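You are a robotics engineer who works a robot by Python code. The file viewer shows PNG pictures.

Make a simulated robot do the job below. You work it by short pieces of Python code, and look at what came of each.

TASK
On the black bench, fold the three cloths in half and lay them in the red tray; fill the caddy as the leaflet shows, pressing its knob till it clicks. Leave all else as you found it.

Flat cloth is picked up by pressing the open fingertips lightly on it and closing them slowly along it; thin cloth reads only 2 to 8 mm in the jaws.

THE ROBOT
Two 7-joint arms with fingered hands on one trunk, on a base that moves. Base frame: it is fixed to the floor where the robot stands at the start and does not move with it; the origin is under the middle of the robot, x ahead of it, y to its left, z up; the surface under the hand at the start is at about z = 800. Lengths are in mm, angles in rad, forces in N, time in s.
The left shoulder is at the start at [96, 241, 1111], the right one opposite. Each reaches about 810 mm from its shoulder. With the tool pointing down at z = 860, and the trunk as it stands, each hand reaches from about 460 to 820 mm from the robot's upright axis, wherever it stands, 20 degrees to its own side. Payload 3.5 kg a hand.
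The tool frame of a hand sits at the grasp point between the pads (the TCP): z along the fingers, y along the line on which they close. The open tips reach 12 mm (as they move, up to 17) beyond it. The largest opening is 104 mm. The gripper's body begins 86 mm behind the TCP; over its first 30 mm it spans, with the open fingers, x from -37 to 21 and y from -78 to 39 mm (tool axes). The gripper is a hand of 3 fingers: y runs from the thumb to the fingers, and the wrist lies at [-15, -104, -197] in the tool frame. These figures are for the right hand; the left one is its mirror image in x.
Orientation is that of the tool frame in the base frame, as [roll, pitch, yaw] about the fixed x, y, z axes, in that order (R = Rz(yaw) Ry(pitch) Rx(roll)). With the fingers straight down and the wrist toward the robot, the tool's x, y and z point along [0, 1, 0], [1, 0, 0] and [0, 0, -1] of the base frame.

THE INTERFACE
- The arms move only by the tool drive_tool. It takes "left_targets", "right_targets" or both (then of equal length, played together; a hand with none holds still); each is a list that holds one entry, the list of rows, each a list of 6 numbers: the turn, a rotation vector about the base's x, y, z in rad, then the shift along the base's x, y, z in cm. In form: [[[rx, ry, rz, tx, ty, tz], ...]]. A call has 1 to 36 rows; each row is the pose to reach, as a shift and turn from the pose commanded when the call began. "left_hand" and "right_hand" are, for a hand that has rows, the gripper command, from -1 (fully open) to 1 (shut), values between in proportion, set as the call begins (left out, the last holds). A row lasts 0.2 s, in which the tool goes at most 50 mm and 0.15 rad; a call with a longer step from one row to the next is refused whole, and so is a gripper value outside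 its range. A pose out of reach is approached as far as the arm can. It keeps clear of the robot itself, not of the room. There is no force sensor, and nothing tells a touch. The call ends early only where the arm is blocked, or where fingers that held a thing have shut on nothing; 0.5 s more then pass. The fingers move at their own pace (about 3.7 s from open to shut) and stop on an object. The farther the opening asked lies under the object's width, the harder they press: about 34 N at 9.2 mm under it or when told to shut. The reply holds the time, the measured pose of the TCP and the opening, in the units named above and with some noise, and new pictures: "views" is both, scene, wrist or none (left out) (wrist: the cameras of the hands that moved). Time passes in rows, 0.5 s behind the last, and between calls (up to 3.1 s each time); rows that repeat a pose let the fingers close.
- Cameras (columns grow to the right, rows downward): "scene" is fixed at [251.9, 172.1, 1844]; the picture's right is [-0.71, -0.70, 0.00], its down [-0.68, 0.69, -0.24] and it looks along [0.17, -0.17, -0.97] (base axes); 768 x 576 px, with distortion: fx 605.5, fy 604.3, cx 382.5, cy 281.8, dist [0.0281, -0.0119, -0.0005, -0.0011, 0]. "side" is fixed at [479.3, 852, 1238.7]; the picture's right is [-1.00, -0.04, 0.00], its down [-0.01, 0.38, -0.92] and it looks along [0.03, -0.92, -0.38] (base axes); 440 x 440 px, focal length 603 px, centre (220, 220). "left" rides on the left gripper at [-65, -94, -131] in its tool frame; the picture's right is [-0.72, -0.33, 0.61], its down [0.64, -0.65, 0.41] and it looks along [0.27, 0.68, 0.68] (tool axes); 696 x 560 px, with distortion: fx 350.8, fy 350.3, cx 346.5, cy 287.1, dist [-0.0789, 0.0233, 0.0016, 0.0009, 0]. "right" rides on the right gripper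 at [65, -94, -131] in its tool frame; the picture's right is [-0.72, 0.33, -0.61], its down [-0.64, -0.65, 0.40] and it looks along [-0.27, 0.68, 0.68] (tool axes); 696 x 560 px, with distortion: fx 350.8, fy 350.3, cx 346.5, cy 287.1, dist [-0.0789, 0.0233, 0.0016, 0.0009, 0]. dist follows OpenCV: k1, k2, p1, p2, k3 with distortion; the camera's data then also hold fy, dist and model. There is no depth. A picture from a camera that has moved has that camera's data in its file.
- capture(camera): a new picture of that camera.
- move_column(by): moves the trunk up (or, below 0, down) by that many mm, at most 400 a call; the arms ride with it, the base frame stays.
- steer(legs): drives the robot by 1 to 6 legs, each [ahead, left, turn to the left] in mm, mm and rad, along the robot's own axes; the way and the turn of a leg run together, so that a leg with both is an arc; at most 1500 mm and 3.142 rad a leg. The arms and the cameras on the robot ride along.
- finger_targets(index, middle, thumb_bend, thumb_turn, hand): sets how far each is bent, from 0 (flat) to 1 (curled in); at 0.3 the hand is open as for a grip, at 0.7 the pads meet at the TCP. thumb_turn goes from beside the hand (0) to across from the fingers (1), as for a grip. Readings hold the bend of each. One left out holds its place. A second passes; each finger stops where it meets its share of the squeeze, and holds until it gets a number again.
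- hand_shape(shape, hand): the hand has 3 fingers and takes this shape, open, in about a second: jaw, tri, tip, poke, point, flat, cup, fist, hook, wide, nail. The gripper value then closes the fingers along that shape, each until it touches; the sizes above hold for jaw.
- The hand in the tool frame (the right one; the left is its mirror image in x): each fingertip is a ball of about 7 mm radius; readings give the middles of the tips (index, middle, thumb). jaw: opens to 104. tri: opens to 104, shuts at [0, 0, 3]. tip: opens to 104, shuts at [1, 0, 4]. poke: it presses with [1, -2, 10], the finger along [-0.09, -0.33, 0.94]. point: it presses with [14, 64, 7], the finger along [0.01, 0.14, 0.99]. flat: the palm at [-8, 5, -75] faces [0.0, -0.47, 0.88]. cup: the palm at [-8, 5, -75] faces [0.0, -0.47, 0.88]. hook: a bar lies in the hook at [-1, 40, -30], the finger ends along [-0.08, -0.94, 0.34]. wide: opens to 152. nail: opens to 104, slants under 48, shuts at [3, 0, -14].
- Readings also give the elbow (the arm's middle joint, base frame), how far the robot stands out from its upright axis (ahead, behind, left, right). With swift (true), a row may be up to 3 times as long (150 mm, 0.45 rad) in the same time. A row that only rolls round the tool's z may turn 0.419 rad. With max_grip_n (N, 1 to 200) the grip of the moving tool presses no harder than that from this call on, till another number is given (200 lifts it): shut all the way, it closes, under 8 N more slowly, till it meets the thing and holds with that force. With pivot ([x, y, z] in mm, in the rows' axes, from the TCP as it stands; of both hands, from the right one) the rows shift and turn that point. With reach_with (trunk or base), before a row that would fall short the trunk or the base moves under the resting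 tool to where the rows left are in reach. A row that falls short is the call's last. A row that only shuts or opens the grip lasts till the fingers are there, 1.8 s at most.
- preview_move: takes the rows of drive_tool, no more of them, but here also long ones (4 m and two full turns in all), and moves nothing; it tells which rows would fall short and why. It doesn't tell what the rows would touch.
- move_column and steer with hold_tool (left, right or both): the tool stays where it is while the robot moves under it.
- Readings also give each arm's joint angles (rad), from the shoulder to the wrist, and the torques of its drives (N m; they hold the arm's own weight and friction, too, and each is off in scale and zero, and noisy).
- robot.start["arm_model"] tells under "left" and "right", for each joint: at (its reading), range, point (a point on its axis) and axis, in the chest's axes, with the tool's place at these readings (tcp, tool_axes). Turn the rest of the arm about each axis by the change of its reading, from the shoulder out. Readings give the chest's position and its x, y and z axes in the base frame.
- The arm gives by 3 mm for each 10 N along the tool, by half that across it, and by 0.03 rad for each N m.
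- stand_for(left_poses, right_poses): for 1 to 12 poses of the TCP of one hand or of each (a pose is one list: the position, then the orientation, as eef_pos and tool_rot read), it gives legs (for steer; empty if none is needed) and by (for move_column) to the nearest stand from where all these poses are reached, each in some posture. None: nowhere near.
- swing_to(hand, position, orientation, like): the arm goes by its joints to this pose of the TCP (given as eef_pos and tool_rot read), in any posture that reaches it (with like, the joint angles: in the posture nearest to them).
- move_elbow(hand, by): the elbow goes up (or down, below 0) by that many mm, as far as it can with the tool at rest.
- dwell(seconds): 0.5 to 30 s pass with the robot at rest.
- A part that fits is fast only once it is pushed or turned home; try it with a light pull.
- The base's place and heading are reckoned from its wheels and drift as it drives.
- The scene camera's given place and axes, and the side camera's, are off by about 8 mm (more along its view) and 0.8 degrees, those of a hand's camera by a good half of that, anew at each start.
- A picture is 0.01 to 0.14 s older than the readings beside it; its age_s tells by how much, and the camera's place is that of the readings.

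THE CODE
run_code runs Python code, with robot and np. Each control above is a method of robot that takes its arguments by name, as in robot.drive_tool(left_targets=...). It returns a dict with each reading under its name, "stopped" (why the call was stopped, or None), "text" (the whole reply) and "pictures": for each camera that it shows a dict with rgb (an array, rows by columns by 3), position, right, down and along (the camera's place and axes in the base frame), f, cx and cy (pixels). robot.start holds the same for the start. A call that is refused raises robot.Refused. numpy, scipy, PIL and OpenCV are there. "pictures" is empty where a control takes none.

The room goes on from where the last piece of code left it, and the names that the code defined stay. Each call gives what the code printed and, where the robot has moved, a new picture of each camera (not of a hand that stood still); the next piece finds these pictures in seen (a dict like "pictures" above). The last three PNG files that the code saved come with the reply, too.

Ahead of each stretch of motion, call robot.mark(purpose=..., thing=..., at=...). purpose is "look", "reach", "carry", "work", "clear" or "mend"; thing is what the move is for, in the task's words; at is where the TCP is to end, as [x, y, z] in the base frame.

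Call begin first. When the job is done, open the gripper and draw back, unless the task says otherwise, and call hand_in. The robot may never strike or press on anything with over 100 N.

Request:
begin()

```text
The code runs in /workdir/runs/start0.
time_s: 0.0
left_eef_pos: [411.8, 214.2, 1021.3]
left_tool_rot: [3.142, 0.0, 1.569]
left_grip_width: 103.6
left_shape: jaw
left_bend: [0.3, 0.3, 0.3, 0.97]
left_fingertips: [[-5.9, 58.4, 2.9], [11.1, 59.1, 4.6], [-0.2, -59.1, 2.5]]
left_joint angles: [1.466, 0.904, -0.689, 2.505, 1.258, -2.009, 1.274]
left_joint torques: [9.41, 0.82, 5.32, -1.28, -0.5, 0.31, 0.15]
left_elbow: [293.0, 466.0, 1070.0]
right_eef_pos: [432.8, -189.7, 1053.0]
right_tool_rot: [3.142, 0.0, 1.571]
right_grip_width: 103.6
right_shape: jaw
right_bend: [0.3, 0.3, 0.3, 0.97]
right_fingertips: [[6.0, 58.1, 3.1], [-11.1, 59.7, 3.3], [0.1, -58.4, 1.8]]
right_joint angles: [1.965, 0.932, -1.175, 2.365, 1.391, -1.773, 1.361]
right_joint torques: [8.52, -0.46, 4.24, -3.67, -0.39, -0.12, 0.16]
right_elbow: [291.0, -467.0, 1159.0]
trunk travel left (down, up): [-210.0, 545.0]
robot x, y, heading: [1.0, 1.1, 0.001]
stands out: [510.0, 240.0, 540.0, 540.0]
chest position: [76.1, -0.0, 1115.6]
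chest axes: [[0.9774, 0.0, -0.2112], [0.0, 1.0, 0.0], [0.2112, 0.0, 0.9774]]
at 0 s; pictures: scene, right, left, side
```

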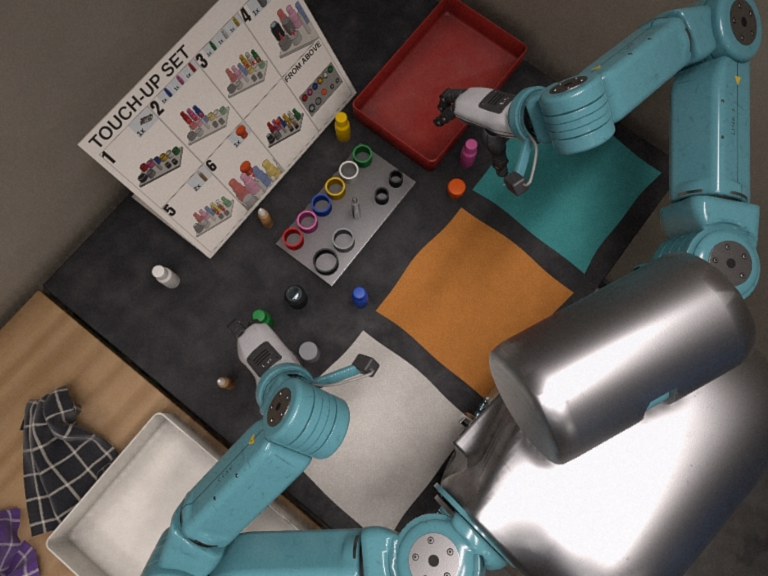

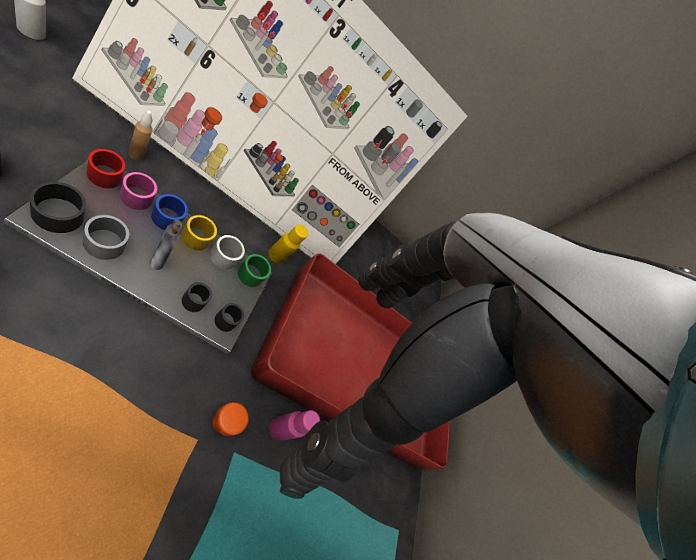

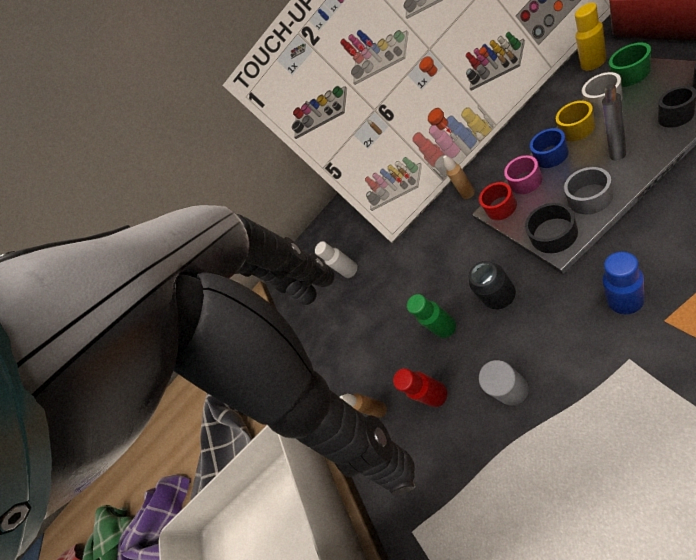

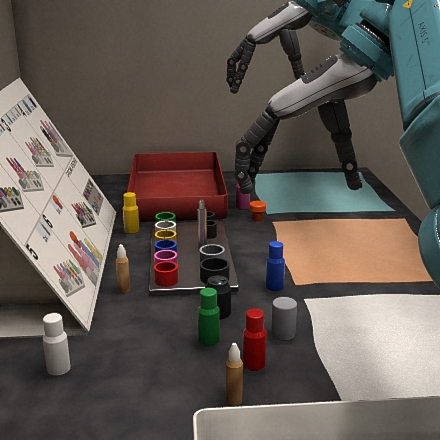

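```python
import numpy as np, cv2, pickle
from PIL import Image
S=robot.start
print(S.keys())
P0=S['pictures']
for k,v in P0.items():
    print(k,{a:(b if a!='rgb' else b.shape) for a,b in v.items()})
print(S['arm_model'])
print(S['text'])
def crop(pic,box,s,name):
    im=Image.fromarray(pic['rgb'] if isinstance(pic,dict) else pic).crop(box)
    im=im.resize((int(im.width*s),int(im.height*s)),Image.LANCZOS); im.save(name)
crop(P0['scene'],(70,0,380,270),4,'a.png')
crop(P0['right'],(60,0,480,280),3,'b.png')
crop(P0['left'],(210,0,696,260),3,'c.png')
```

```text
dict_keys(['stopped', 'text', 'time_s', 'left_eef_pos', 'left_tool_rot', 'left_grip_width', 'left_shape', 'left_bend', 'left_fingertips', 'left_joint angles', 'left_joint torques', 'left_elbow', 'right_eef_pos', 'right_tool_rot', 'right_grip_width', 'right_shape', 'right_bend', 'right_fingertips', 'right_joint angles', 'right_joint torques', 'right_elbow', 'trunk travel left (down, up)', 'robot x, y, heading', 'stands out', 'chest position', 'chest axes', 'pictures', 'arm_model'])
scene {'position': array([ 251.9,  172.1, 1844. ]), 'right': array([-0.7129, -0.7012,  0.    ]), 'down': array([-0.6805,  0.6919, -0.241 ]), 'along': array([ 0.169 , -0.1718, -0.9705]), 'f': 605.5, 'cx': 382.5, 'cy': 281.8, 'fy': 604.3, 'dist': array([ 0.0281, -0.0119, -0.0005, -0.0011,  0.    ]), 'model': 'radial', 'age_s': 0.075, 'rgb': (576, 768, 3)}
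right {'position': array([ 340. , -124.9, 1184.6]), 'right': array([ 0.3273, -0.7198,  0.6122]), 'down': array([-0.653 , -0.6405, -0.4042]), 'along': array([ 0.683 , -0.2674, -0.6797]), 'f': 350.8, 'cx': 346.5, 'cy': 287.1, 'fy': 350.3, 'dist': array([-0.0789,  0.0233,  0.0016,  0.0009,  0.    ]), 'model': 'radial', 'age_s': 0.047, 'rgb': (560, 696, 3)}
left {'position': array([ 318.6,  149.7, 1151.7]), 'right': array([-0.3266, -0.719 , -0.6134]), 'down': array([-0.6524,  0.6412, -0.4041]), 'along': array([ 0.6839,  0.2681, -0.6785]), 'f': 350.8, 'cx': 346.5, 'cy': 287.1, 'fy': 350.3, 'dist': array([-0.0789,  0.0233,  0.0016,  0.0009,  0.    ]), 'model': 'radial', 'age_s': 0.026, 'rgb': (560, 696, 3)}
side {'position': array([ 479.3,  852. , 1238.7]), 'right': array([-0.9994, -0.0355,  0.    ]), 'down': array([-0.0137,  0.3846, -0.923 ]), 'along': array([ 0.0328, -0.9224, -0.3848]), 'f': 602.8, 'cx': 220.0, 'cy': 220.0, 'age_s': 0.101, 'rgb': (440, 440, 3)}
{'left': {'at': [1.46625, 0.90408, -0.68993, 2.50385, 1.25768, -2.00922, 1.27479], 'range': [[-1.15192, 2.96706], [-0.40143, 2.56563], [-2.56563, 2.56563], [0.03491, 2.51327], [-2.86234, 2.86234], [-2.00713, 2.00713], [-3.00197, 3.00197]], 'point': [[20.0, 173.5, 0.0], [20.0, 240.5, 0.0], [75.7, 311.6, -5.8], [222.1, 466.2, 1.1], [232.6, 393.4, 59.0], [204.2, 229.6, 149.4], [245.8, 229.5, 113.5]], 'axis': [[0.0, -1.0, 0.0], [0.1044, 0.0, 0.9945], [-0.6151, -0.7858, 0.0645], [0.5364, -0.477, -0.6962], [0.1501, 0.8657, -0.4775], [-0.6249, -0.2912, -0.7244], [-0.7574, 0.001, 0.6529]], 'slides': [False, False, False, False, False, False, False], 'tcp': [348.0, 214.2, -21.2], 'tool_axes': [[0.0011, 1.0, -0.0003], [0.9773, -0.001, 0.2119], [0.2119, -0.0005, -0.9773]]}, 'right': {'at': [1.96594, 0.93166, -1.17391, 2.36562, 1.3905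, -1.77273, 1.36171], 'range': [[-1.15192, 2.96706], [-0.40143, 2.56563], [-2.56563, 2.56563], [0.03491, 2.51327], [-2.86234, 2.86234], [-2.00713, 2.00713], [-3.00197, 3.00197]], 'point': [[20.0, -173.5, 0.0], [20.0, -240.5, 0.0], [69.8, -313.1, 20.8], [201.4, -466.8, 87.7], [221.8, -386.3, 130.9], [218.3, -204.9, 184.9], [259.9, -204.9, 149.0]], 'axis': [[0.0, -1.0, 0.0], [0.3849, 0.0, -0.923], [0.5506, -0.8026, 0.2296], [-0.6413, -0.2306, 0.7319], [-0.0187, 0.9582, 0.2855], [0.6397, -0.208, 0.7399], [0.7565, 0.0003, -0.6539]], 'slides': [False, False, False, False, False, False, False], 'tcp': [361.9, -189.7, 14.1], 'tool_axes': [[0.0, 1.0, 0.0005], [0.9776, -0.0002, 0.2107], [0.2107, 0.0005, -0.9776]]}}
time_s: 0.0
left_eef_pos: [411.8, 214.2, 1021.3]
left_tool_rot: [3.142, 0.0, 1.569]
left_grip_width: 103.6
left_shape: jaw
left_bend: [0.3, 0.3, 0.3, 0.97]
left_fingertips: [[-5.9, 58.4, 2.9], [11.1, 59.1, 4.6], [-0.2, -59.1, 2.5]]
left_joint angles: [1.466, 0.904, -0.689, 2.505, 1.258, -2.009, 1.274]
left_joint torques: [9.41, 0.82, 5.32, -1.28, -0.5, 0.31, 0.15]
left_elbow: [293.0, 466.0, 1070.0]
right_eef_pos: [432.8, -189.7, 1053.0]
right_tool_rot: [3.142, 0.0, 1.571]
right_grip_width: 103.6
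right_shape: jaw
right_bend: [0.3, 0.3, 0.3, 0.97]
right_fingertips: [[6.0, 58.1, 3.1], [-11.1, 59.7, 3.3], [0.1, -58.4, 1.8]]
right_joint angles: [1.965, 0.932, -1.175, 2.365, 1.391, -1.773, 1.361]
right_joint torques: [8.52, -0.46, 4.24, -3.67, -0.39, -0.12, 0.16]
right_elbow: [291.0, -467.0, 1159.0]
trunk travel left (down, up): [-210.0, 545.0]
robot x, y, heading: [1.0, 1.1, 0.001]
stands out: [510.0, 240.0, 540.0, 540.0]
chest position: [76.1, -0.0, 1115.6]
chest axes: [[0.9774, 0.0, -0.2112], [0.0, 1.0, 0.0], [0.2112, 0.0, 0.9774]]
at 0 s; pictures: a.png, b.png, c.png
```

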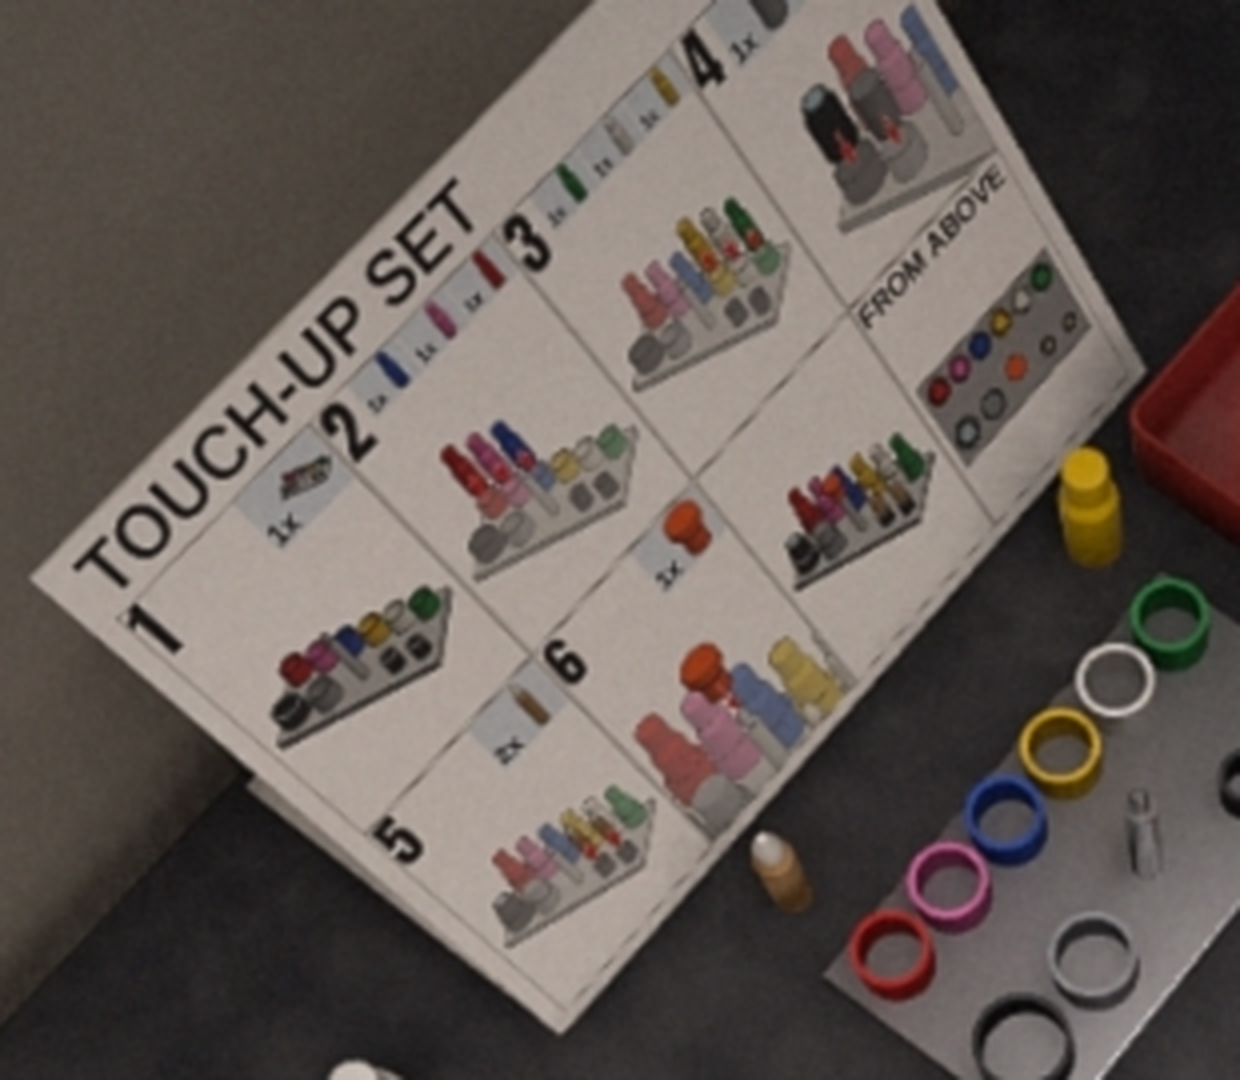

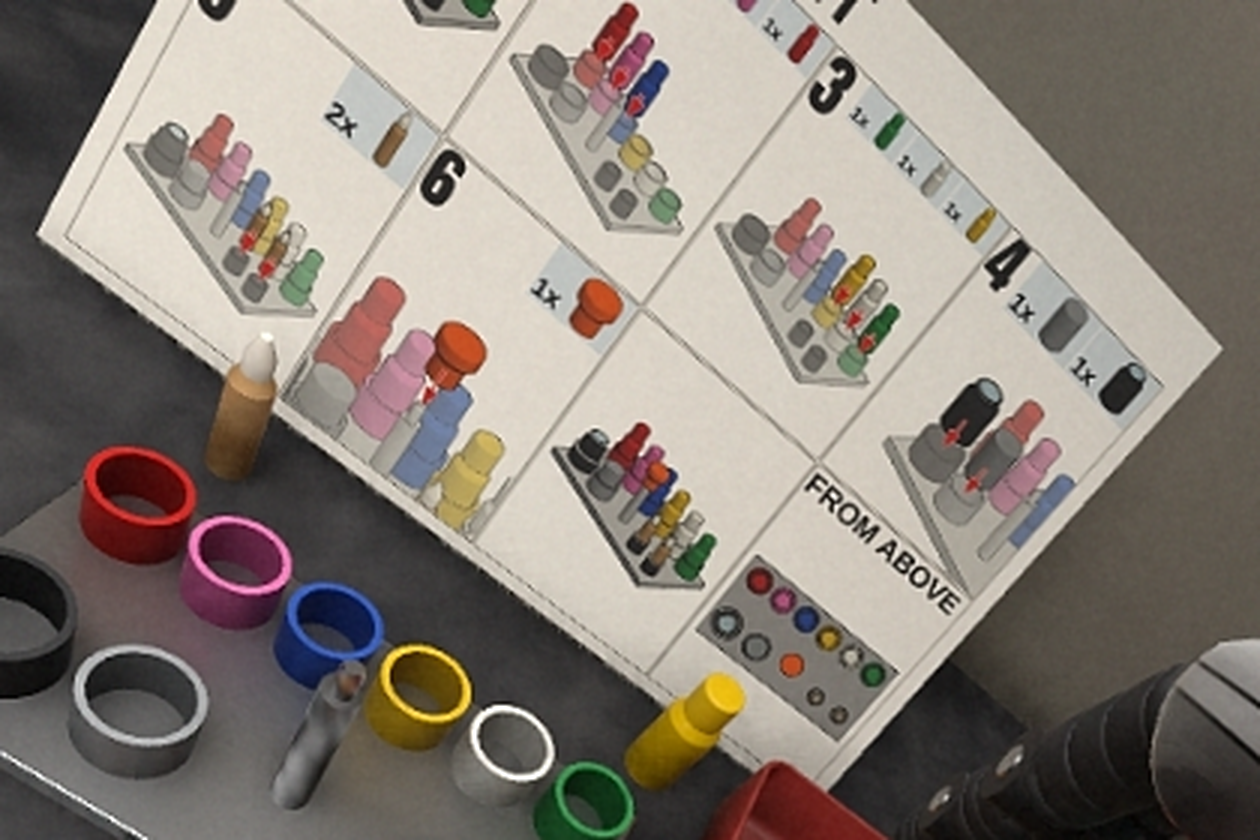

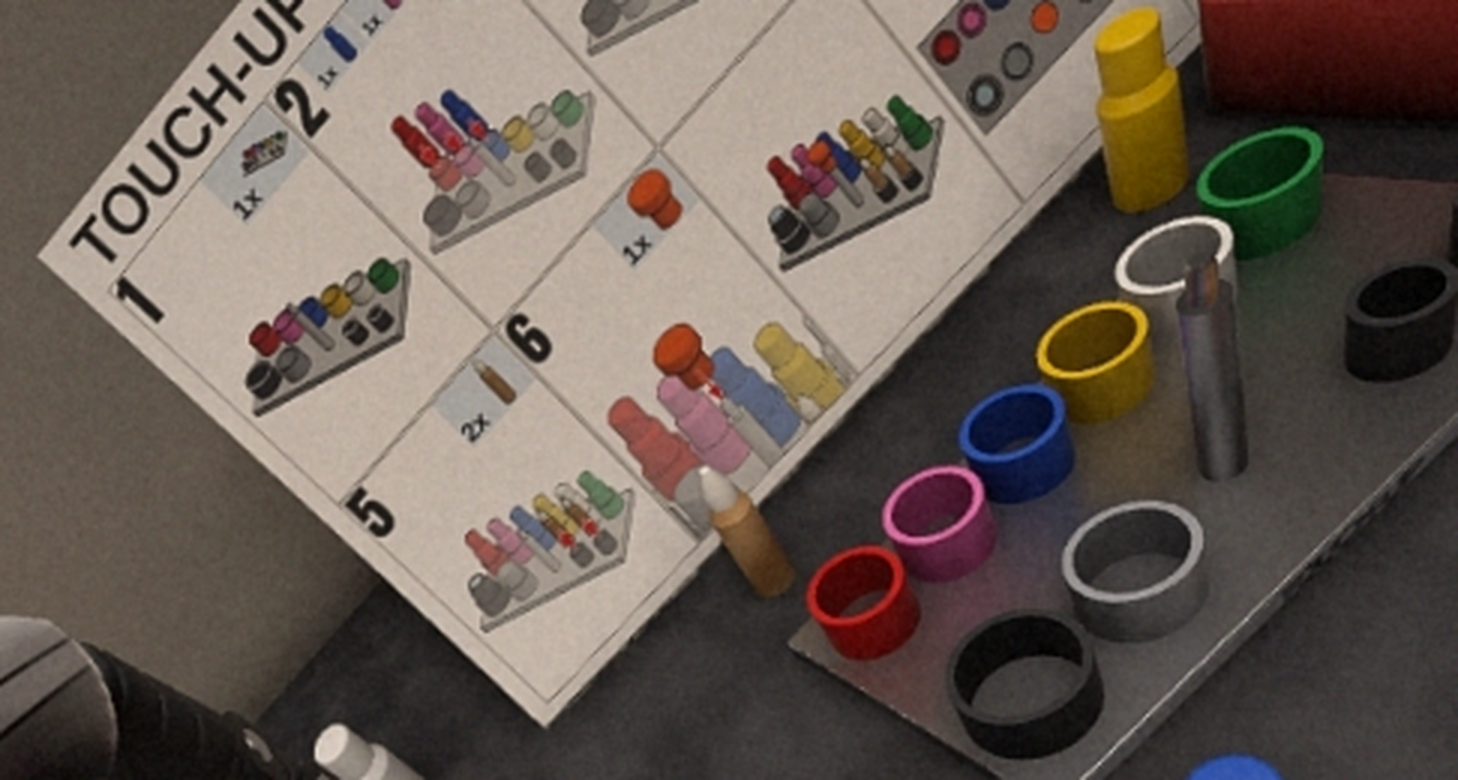

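```python
def cap(cam,n=6):
    ims=[]
    for i in range(n):
        r=robot.capture(camera=cam); p=r['pictures'][cam]; ims.append(p['rgb'].astype(float))
    p=dict(p); p['rgb']=np.clip(np.mean(ims,0)+.5,0,255).astype(np.uint8)
    return p
A={c:cap(c) for c in ['scene','side','left','right']}
r=robot.capture(camera='side'); print(r['text'])
def gam(p,g=0.7):
    im=p['rgb'] if isinstance(p,dict) else p
    return (255*(im/255.)**g).astype(np.uint8)
crop(gam(A['scene']),(0,0,768,576),2,'a.png')
crop(gam(A['side']),(0,100,440,440),3.4,'b.png')
crop(gam(A['left']),(280,180,696,460),3.5,'c.png')
```

```text
taken
at 0 s; pictures: a.png, b.png, c.png
```

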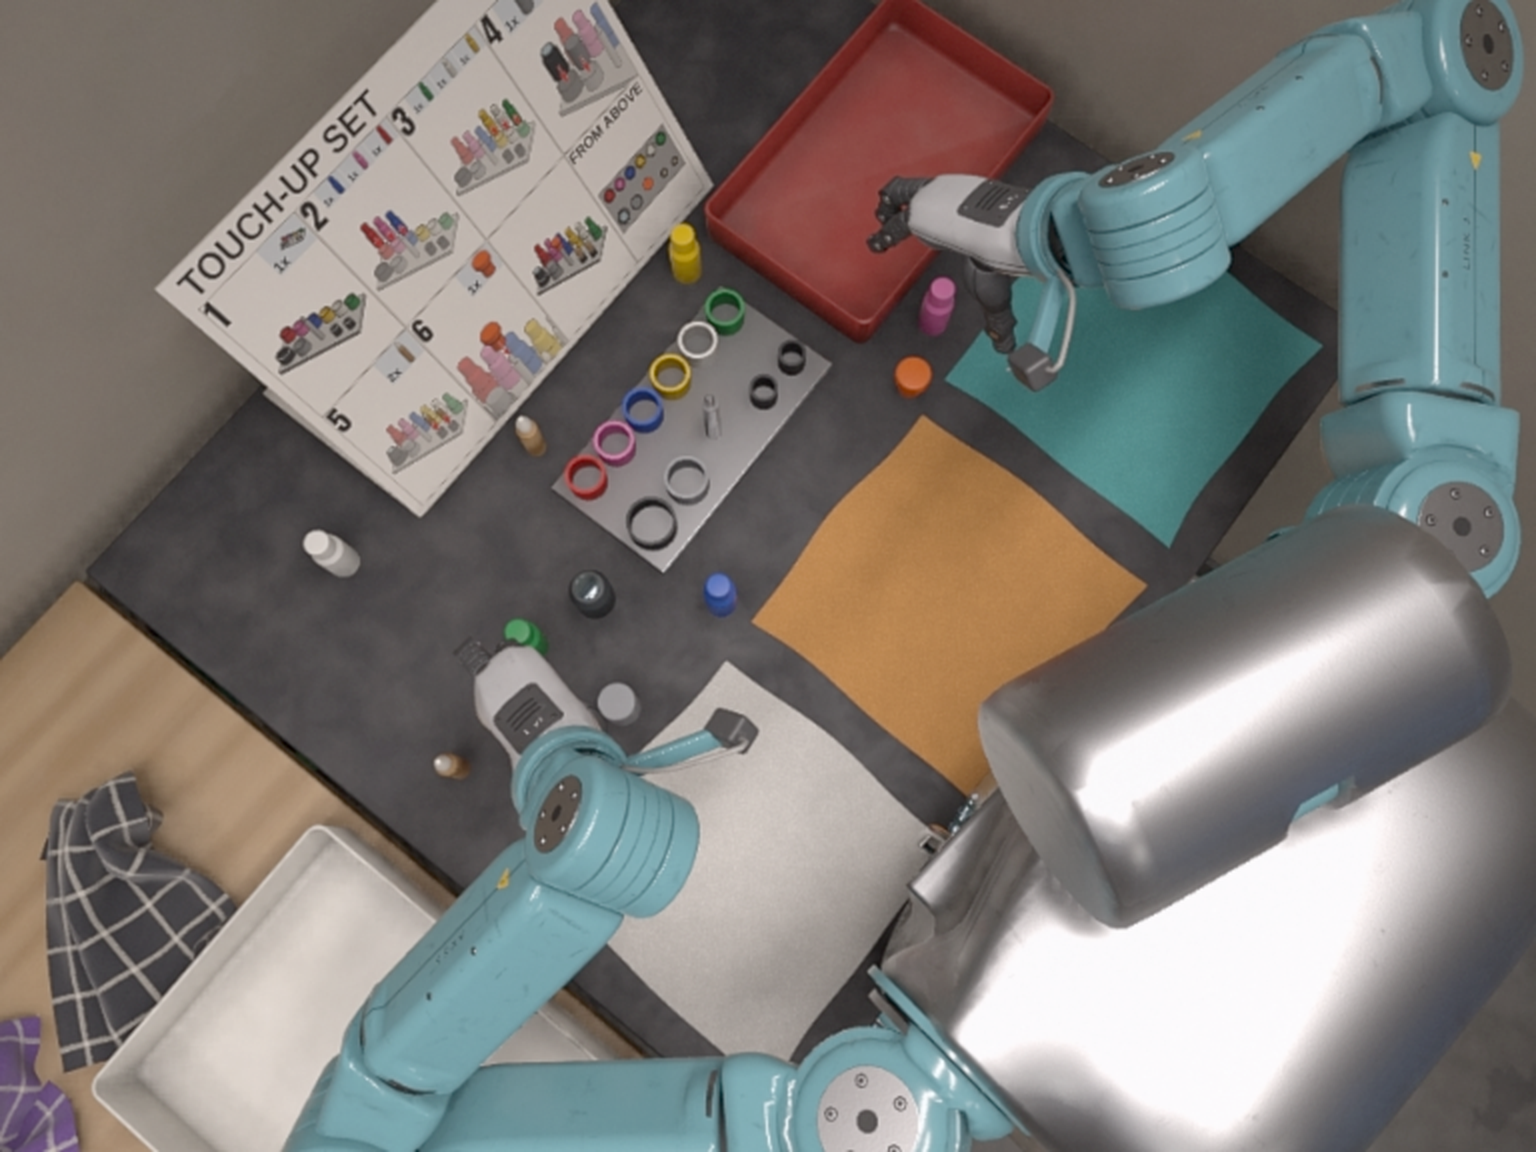

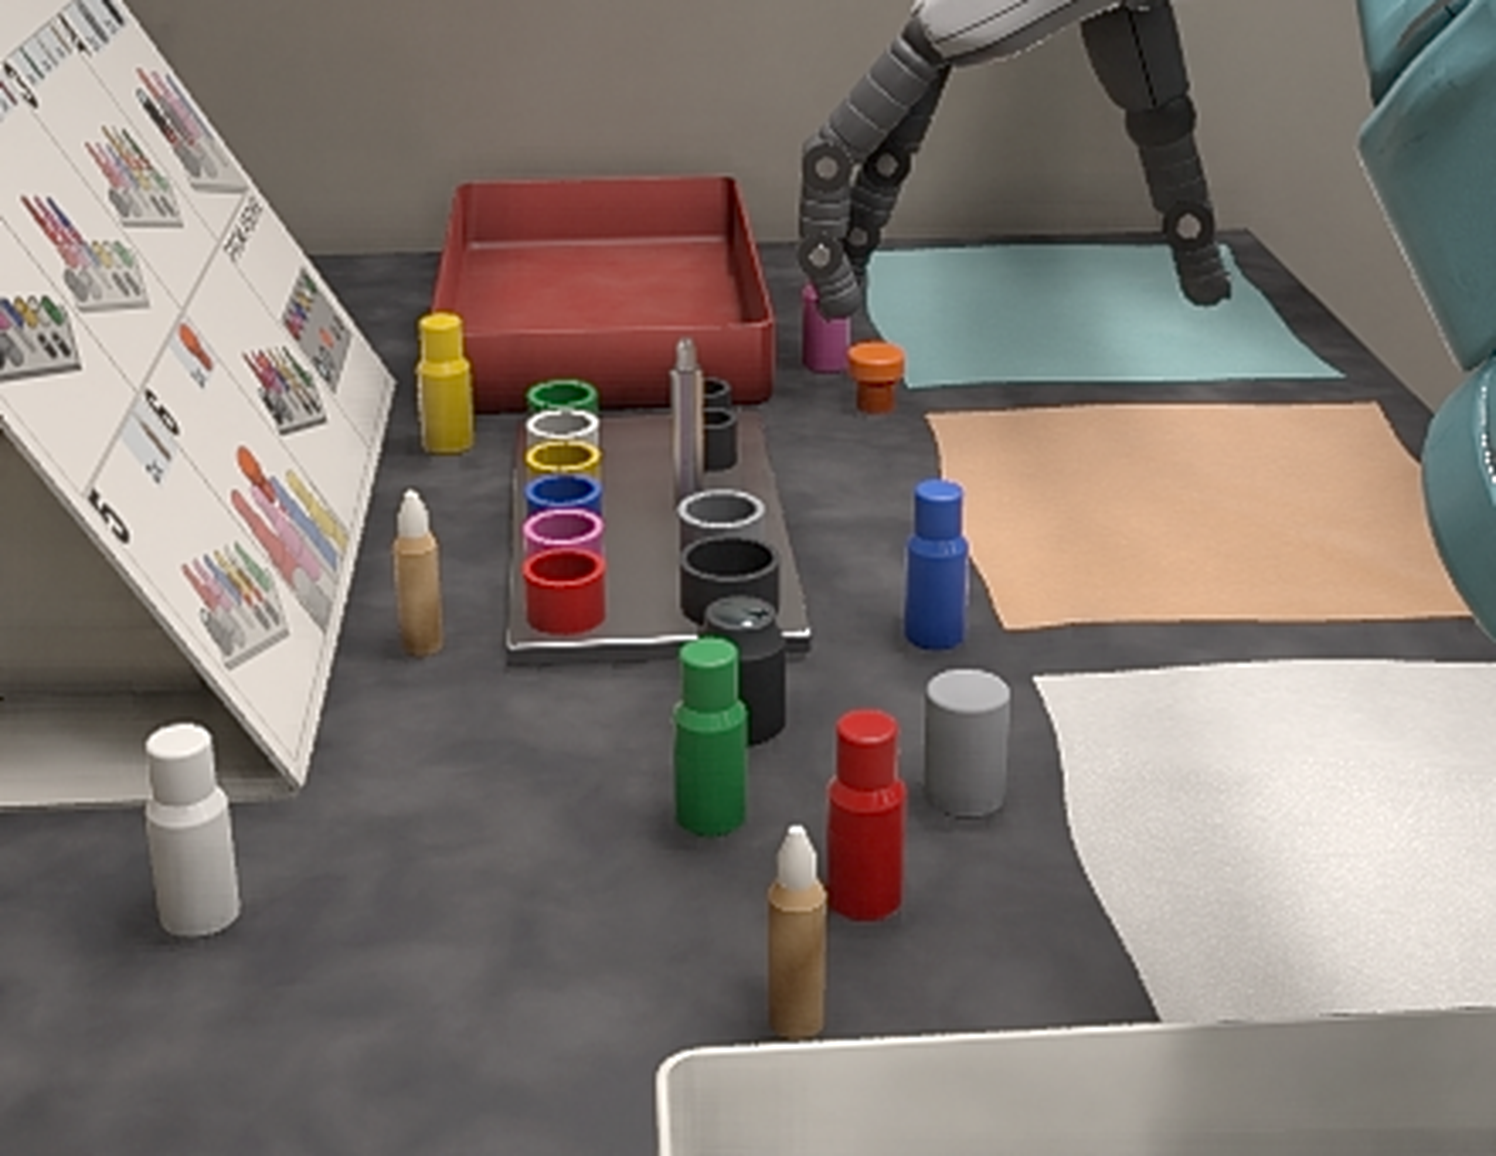

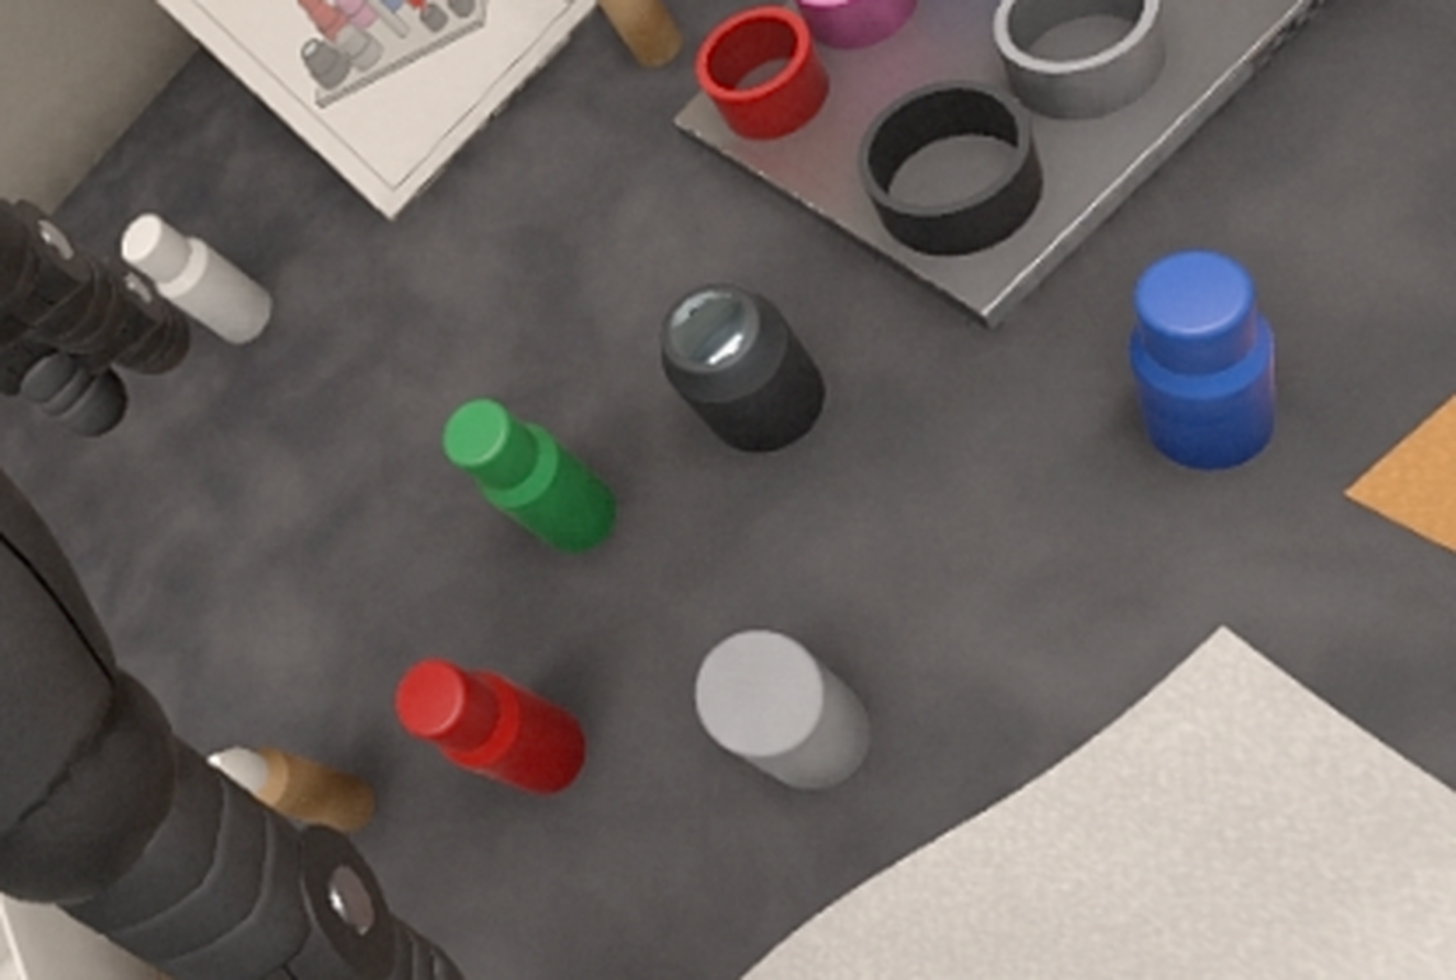

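```python
from scipy.spatial.transform import Rotation as Rot
from scipy.optimize import least_squares
from PIL import ImageDraw
def camRt(p):
    R=np.array([p['right'],p['down'],p['along']],float)
    U,_,Vt=np.linalg.svd(R); return U@Vt,np.array(p['position'],float)
def Kd(p):
    return np.array([[p['f'],0,p['cx']],[0,p.get('fy',p['f']),p['cy']],[0,0,1.]]),np.array(p.get('dist',np.zeros(5)),float)
def proj(p,X):
    X=np.atleast_2d(np.array(X,float)); R,t=camRt(p); K,d=Kd(p)
    c=(X-t)@R.T; x=c[:,0]/c[:,2]; y=c[:,1]/c[:,2]; r2=x*x+y*y
    k=1+d[0]*r2+d[1]*r2**2+d[4]*r2**3
    xd=x*k+2*d[2]*x*y+d[3]*(r2+2*x*x); yd=y*k+d[2]*(r2+2*y*y)+2*d[3]*x*y
    return np.c_[K[0,0]*xd+K[0,2],K[1,1]*yd+K[1,2]]
def ray(p,uv):
    R,t=camRt(p); K,d=Kd(p)
    uv=np.array(uv,float).reshape(-1,1,2)
    n=cv2.undistortPointsIter(uv,K,d,None,None,(cv2.TERM_CRITERIA_COUNT|cv2.TERM_CRITERIA_EPS,50,1e-9)).reshape(-1,2)
    v=np.c_[n,np.ones(len(n))]@R
    return t,v/np.linalg.norm(v,axis=1,keepdims=True)
def onz(p,uv,z):
    t,v=ray(p,uv); X=t+v*((z-t[2])/v[:,2])[:,None]
    return X[0] if len(X)==1 else X
def tri(obs):
    M=np.zeros((3,3));b=np.zeros(3)
    for p,uv in obs:
        t,v=ray(p,uv); v=v[0]; Q=np.eye(3)-np.outer(v,v); M+=Q;b+=Q@t
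    X=np.linalg.solve(M,b); return X,[np.round(proj(p,X)[0]-uv,1) for p,uv in obs]
def zoom(p,box,s,name,g=0.7,step=10,pts=None,lines=None):
    im=gam(p,g); x0,y0,x1,y1=box
    I=Image.fromarray(im).crop(box).resize((int((x1-x0)*s),int((y1-y0)*s)),Image.BICUBIC); D=ImageDraw.Draw(I)
    f=lambda u,v:((u-x0+.5)*s,(v-y0+.5)*s)
    if step:
      for x in range(-(-x0//step)*step,x1,step):
        D.line([f(x,y0)[0],0,f(x,y0)[0],8],fill='yellow'); D.text((f(x,y0)[0]+2,8),str(x),fill='yellow')
        for y in range(-(-y0//step)*step,y1,step):
            a,b=f(x,y); D.point([(a,b),(a+1,b),(a,b+1),(a-1,b),(a,b-1)],fill='cyan')
      for y in range(-(-y0//step)*step,y1,step):
        D.line([0,f(x0,y)[1],8,f(x0,y)[1]],fill='yellow'); D.text((10,f(x0,y)[1]-5),str(y),fill='yellow')
    if pts is not None:
        for u,v in pts:
            a,b=f(u,v); D.line([a-5,b,a+5,b],fill='lime'); D.line([a,b-5,a,b+5],fill='lime')
    if lines is not None:
        for L in lines:
            D.line([f(u,v) for u,v in L],fill='lime')
    if name: I.save(name)
    return I
zoom(A['scene'],(245,100,495,325),6,'a.png')
zoom(A['right'],(0,100,340,460),4,'b.png',step=20)
zoom(A['left'],(430,0,696,330),4.5,'c.png',step=20)
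```

```text
at 0 s; pictures: a.png, b.png, c.png
```

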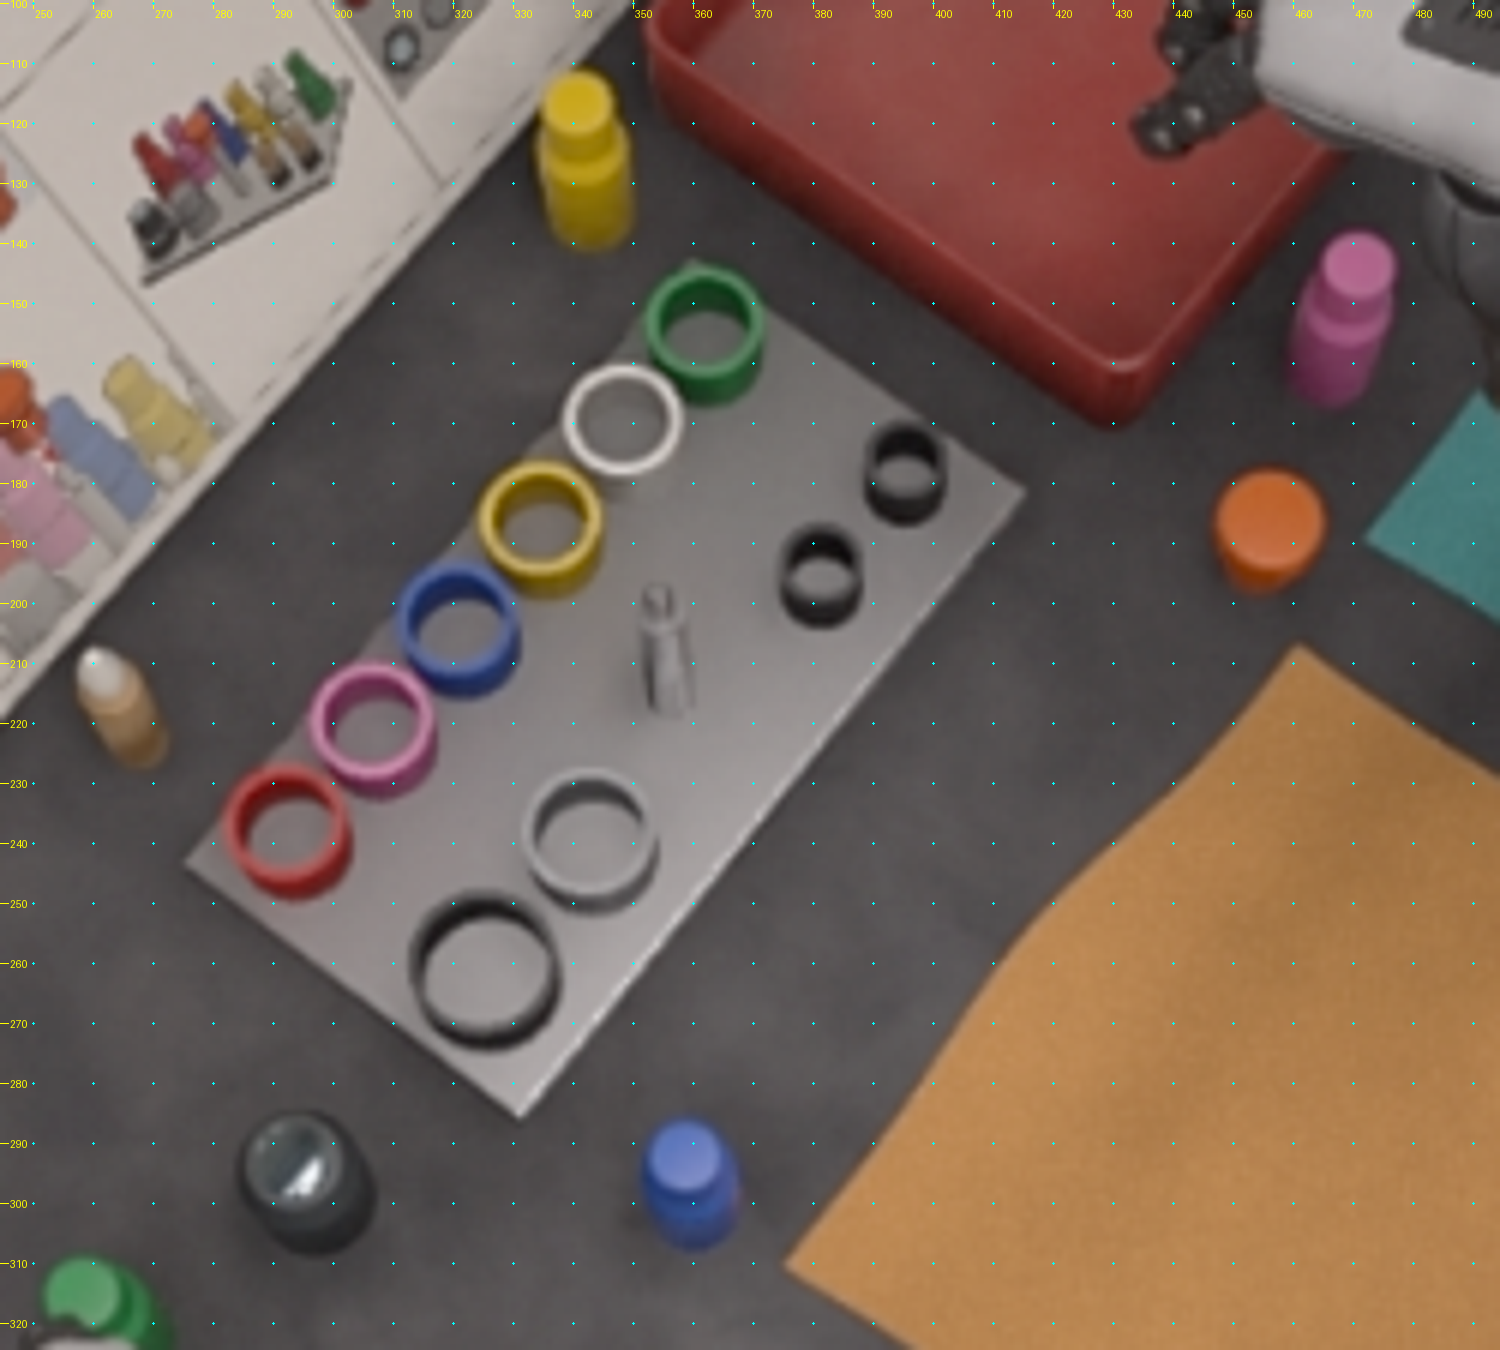

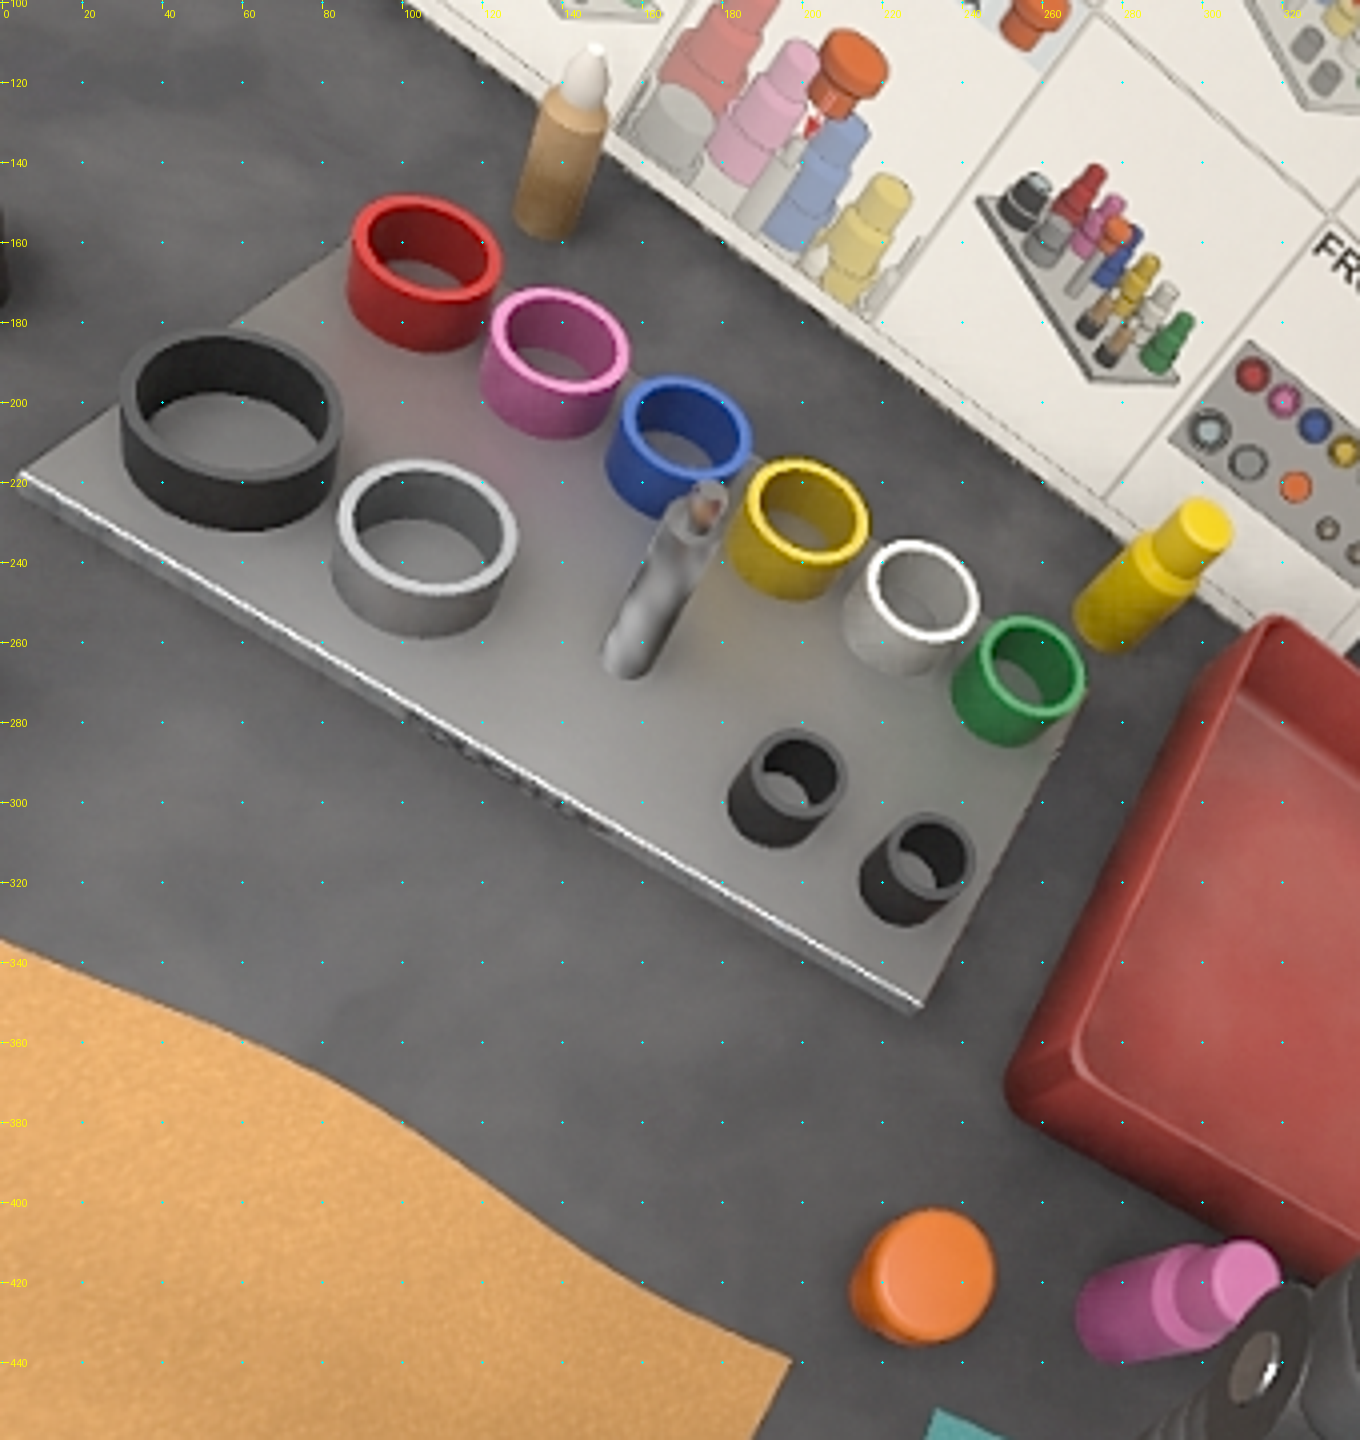

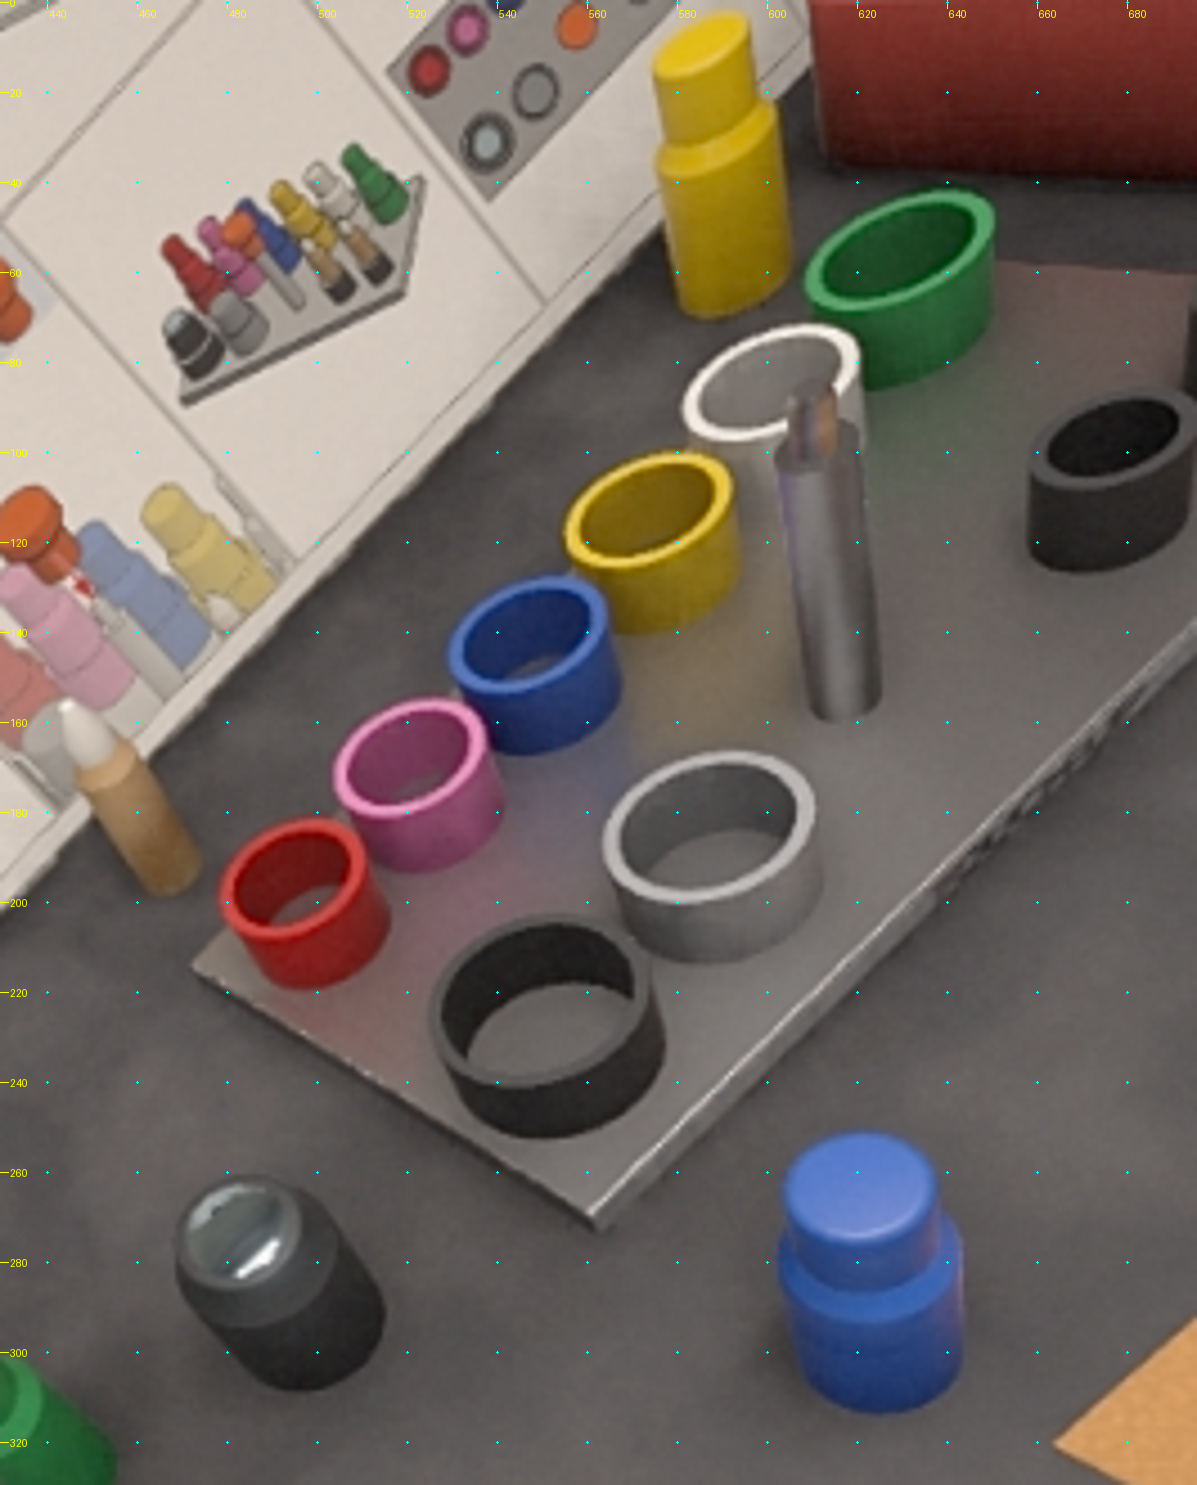

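```python
zoom(A['side'],(30,140,330,420),5,'a.png',step=20)
zoom(A['scene'],(60,120,400,420),4,'b.png',step=20)
zoom(A['left'],(200,60,696,560),3,'c.png',step=20)
```

```text
at 0 s; pictures: a.png, b.png, c.png
```

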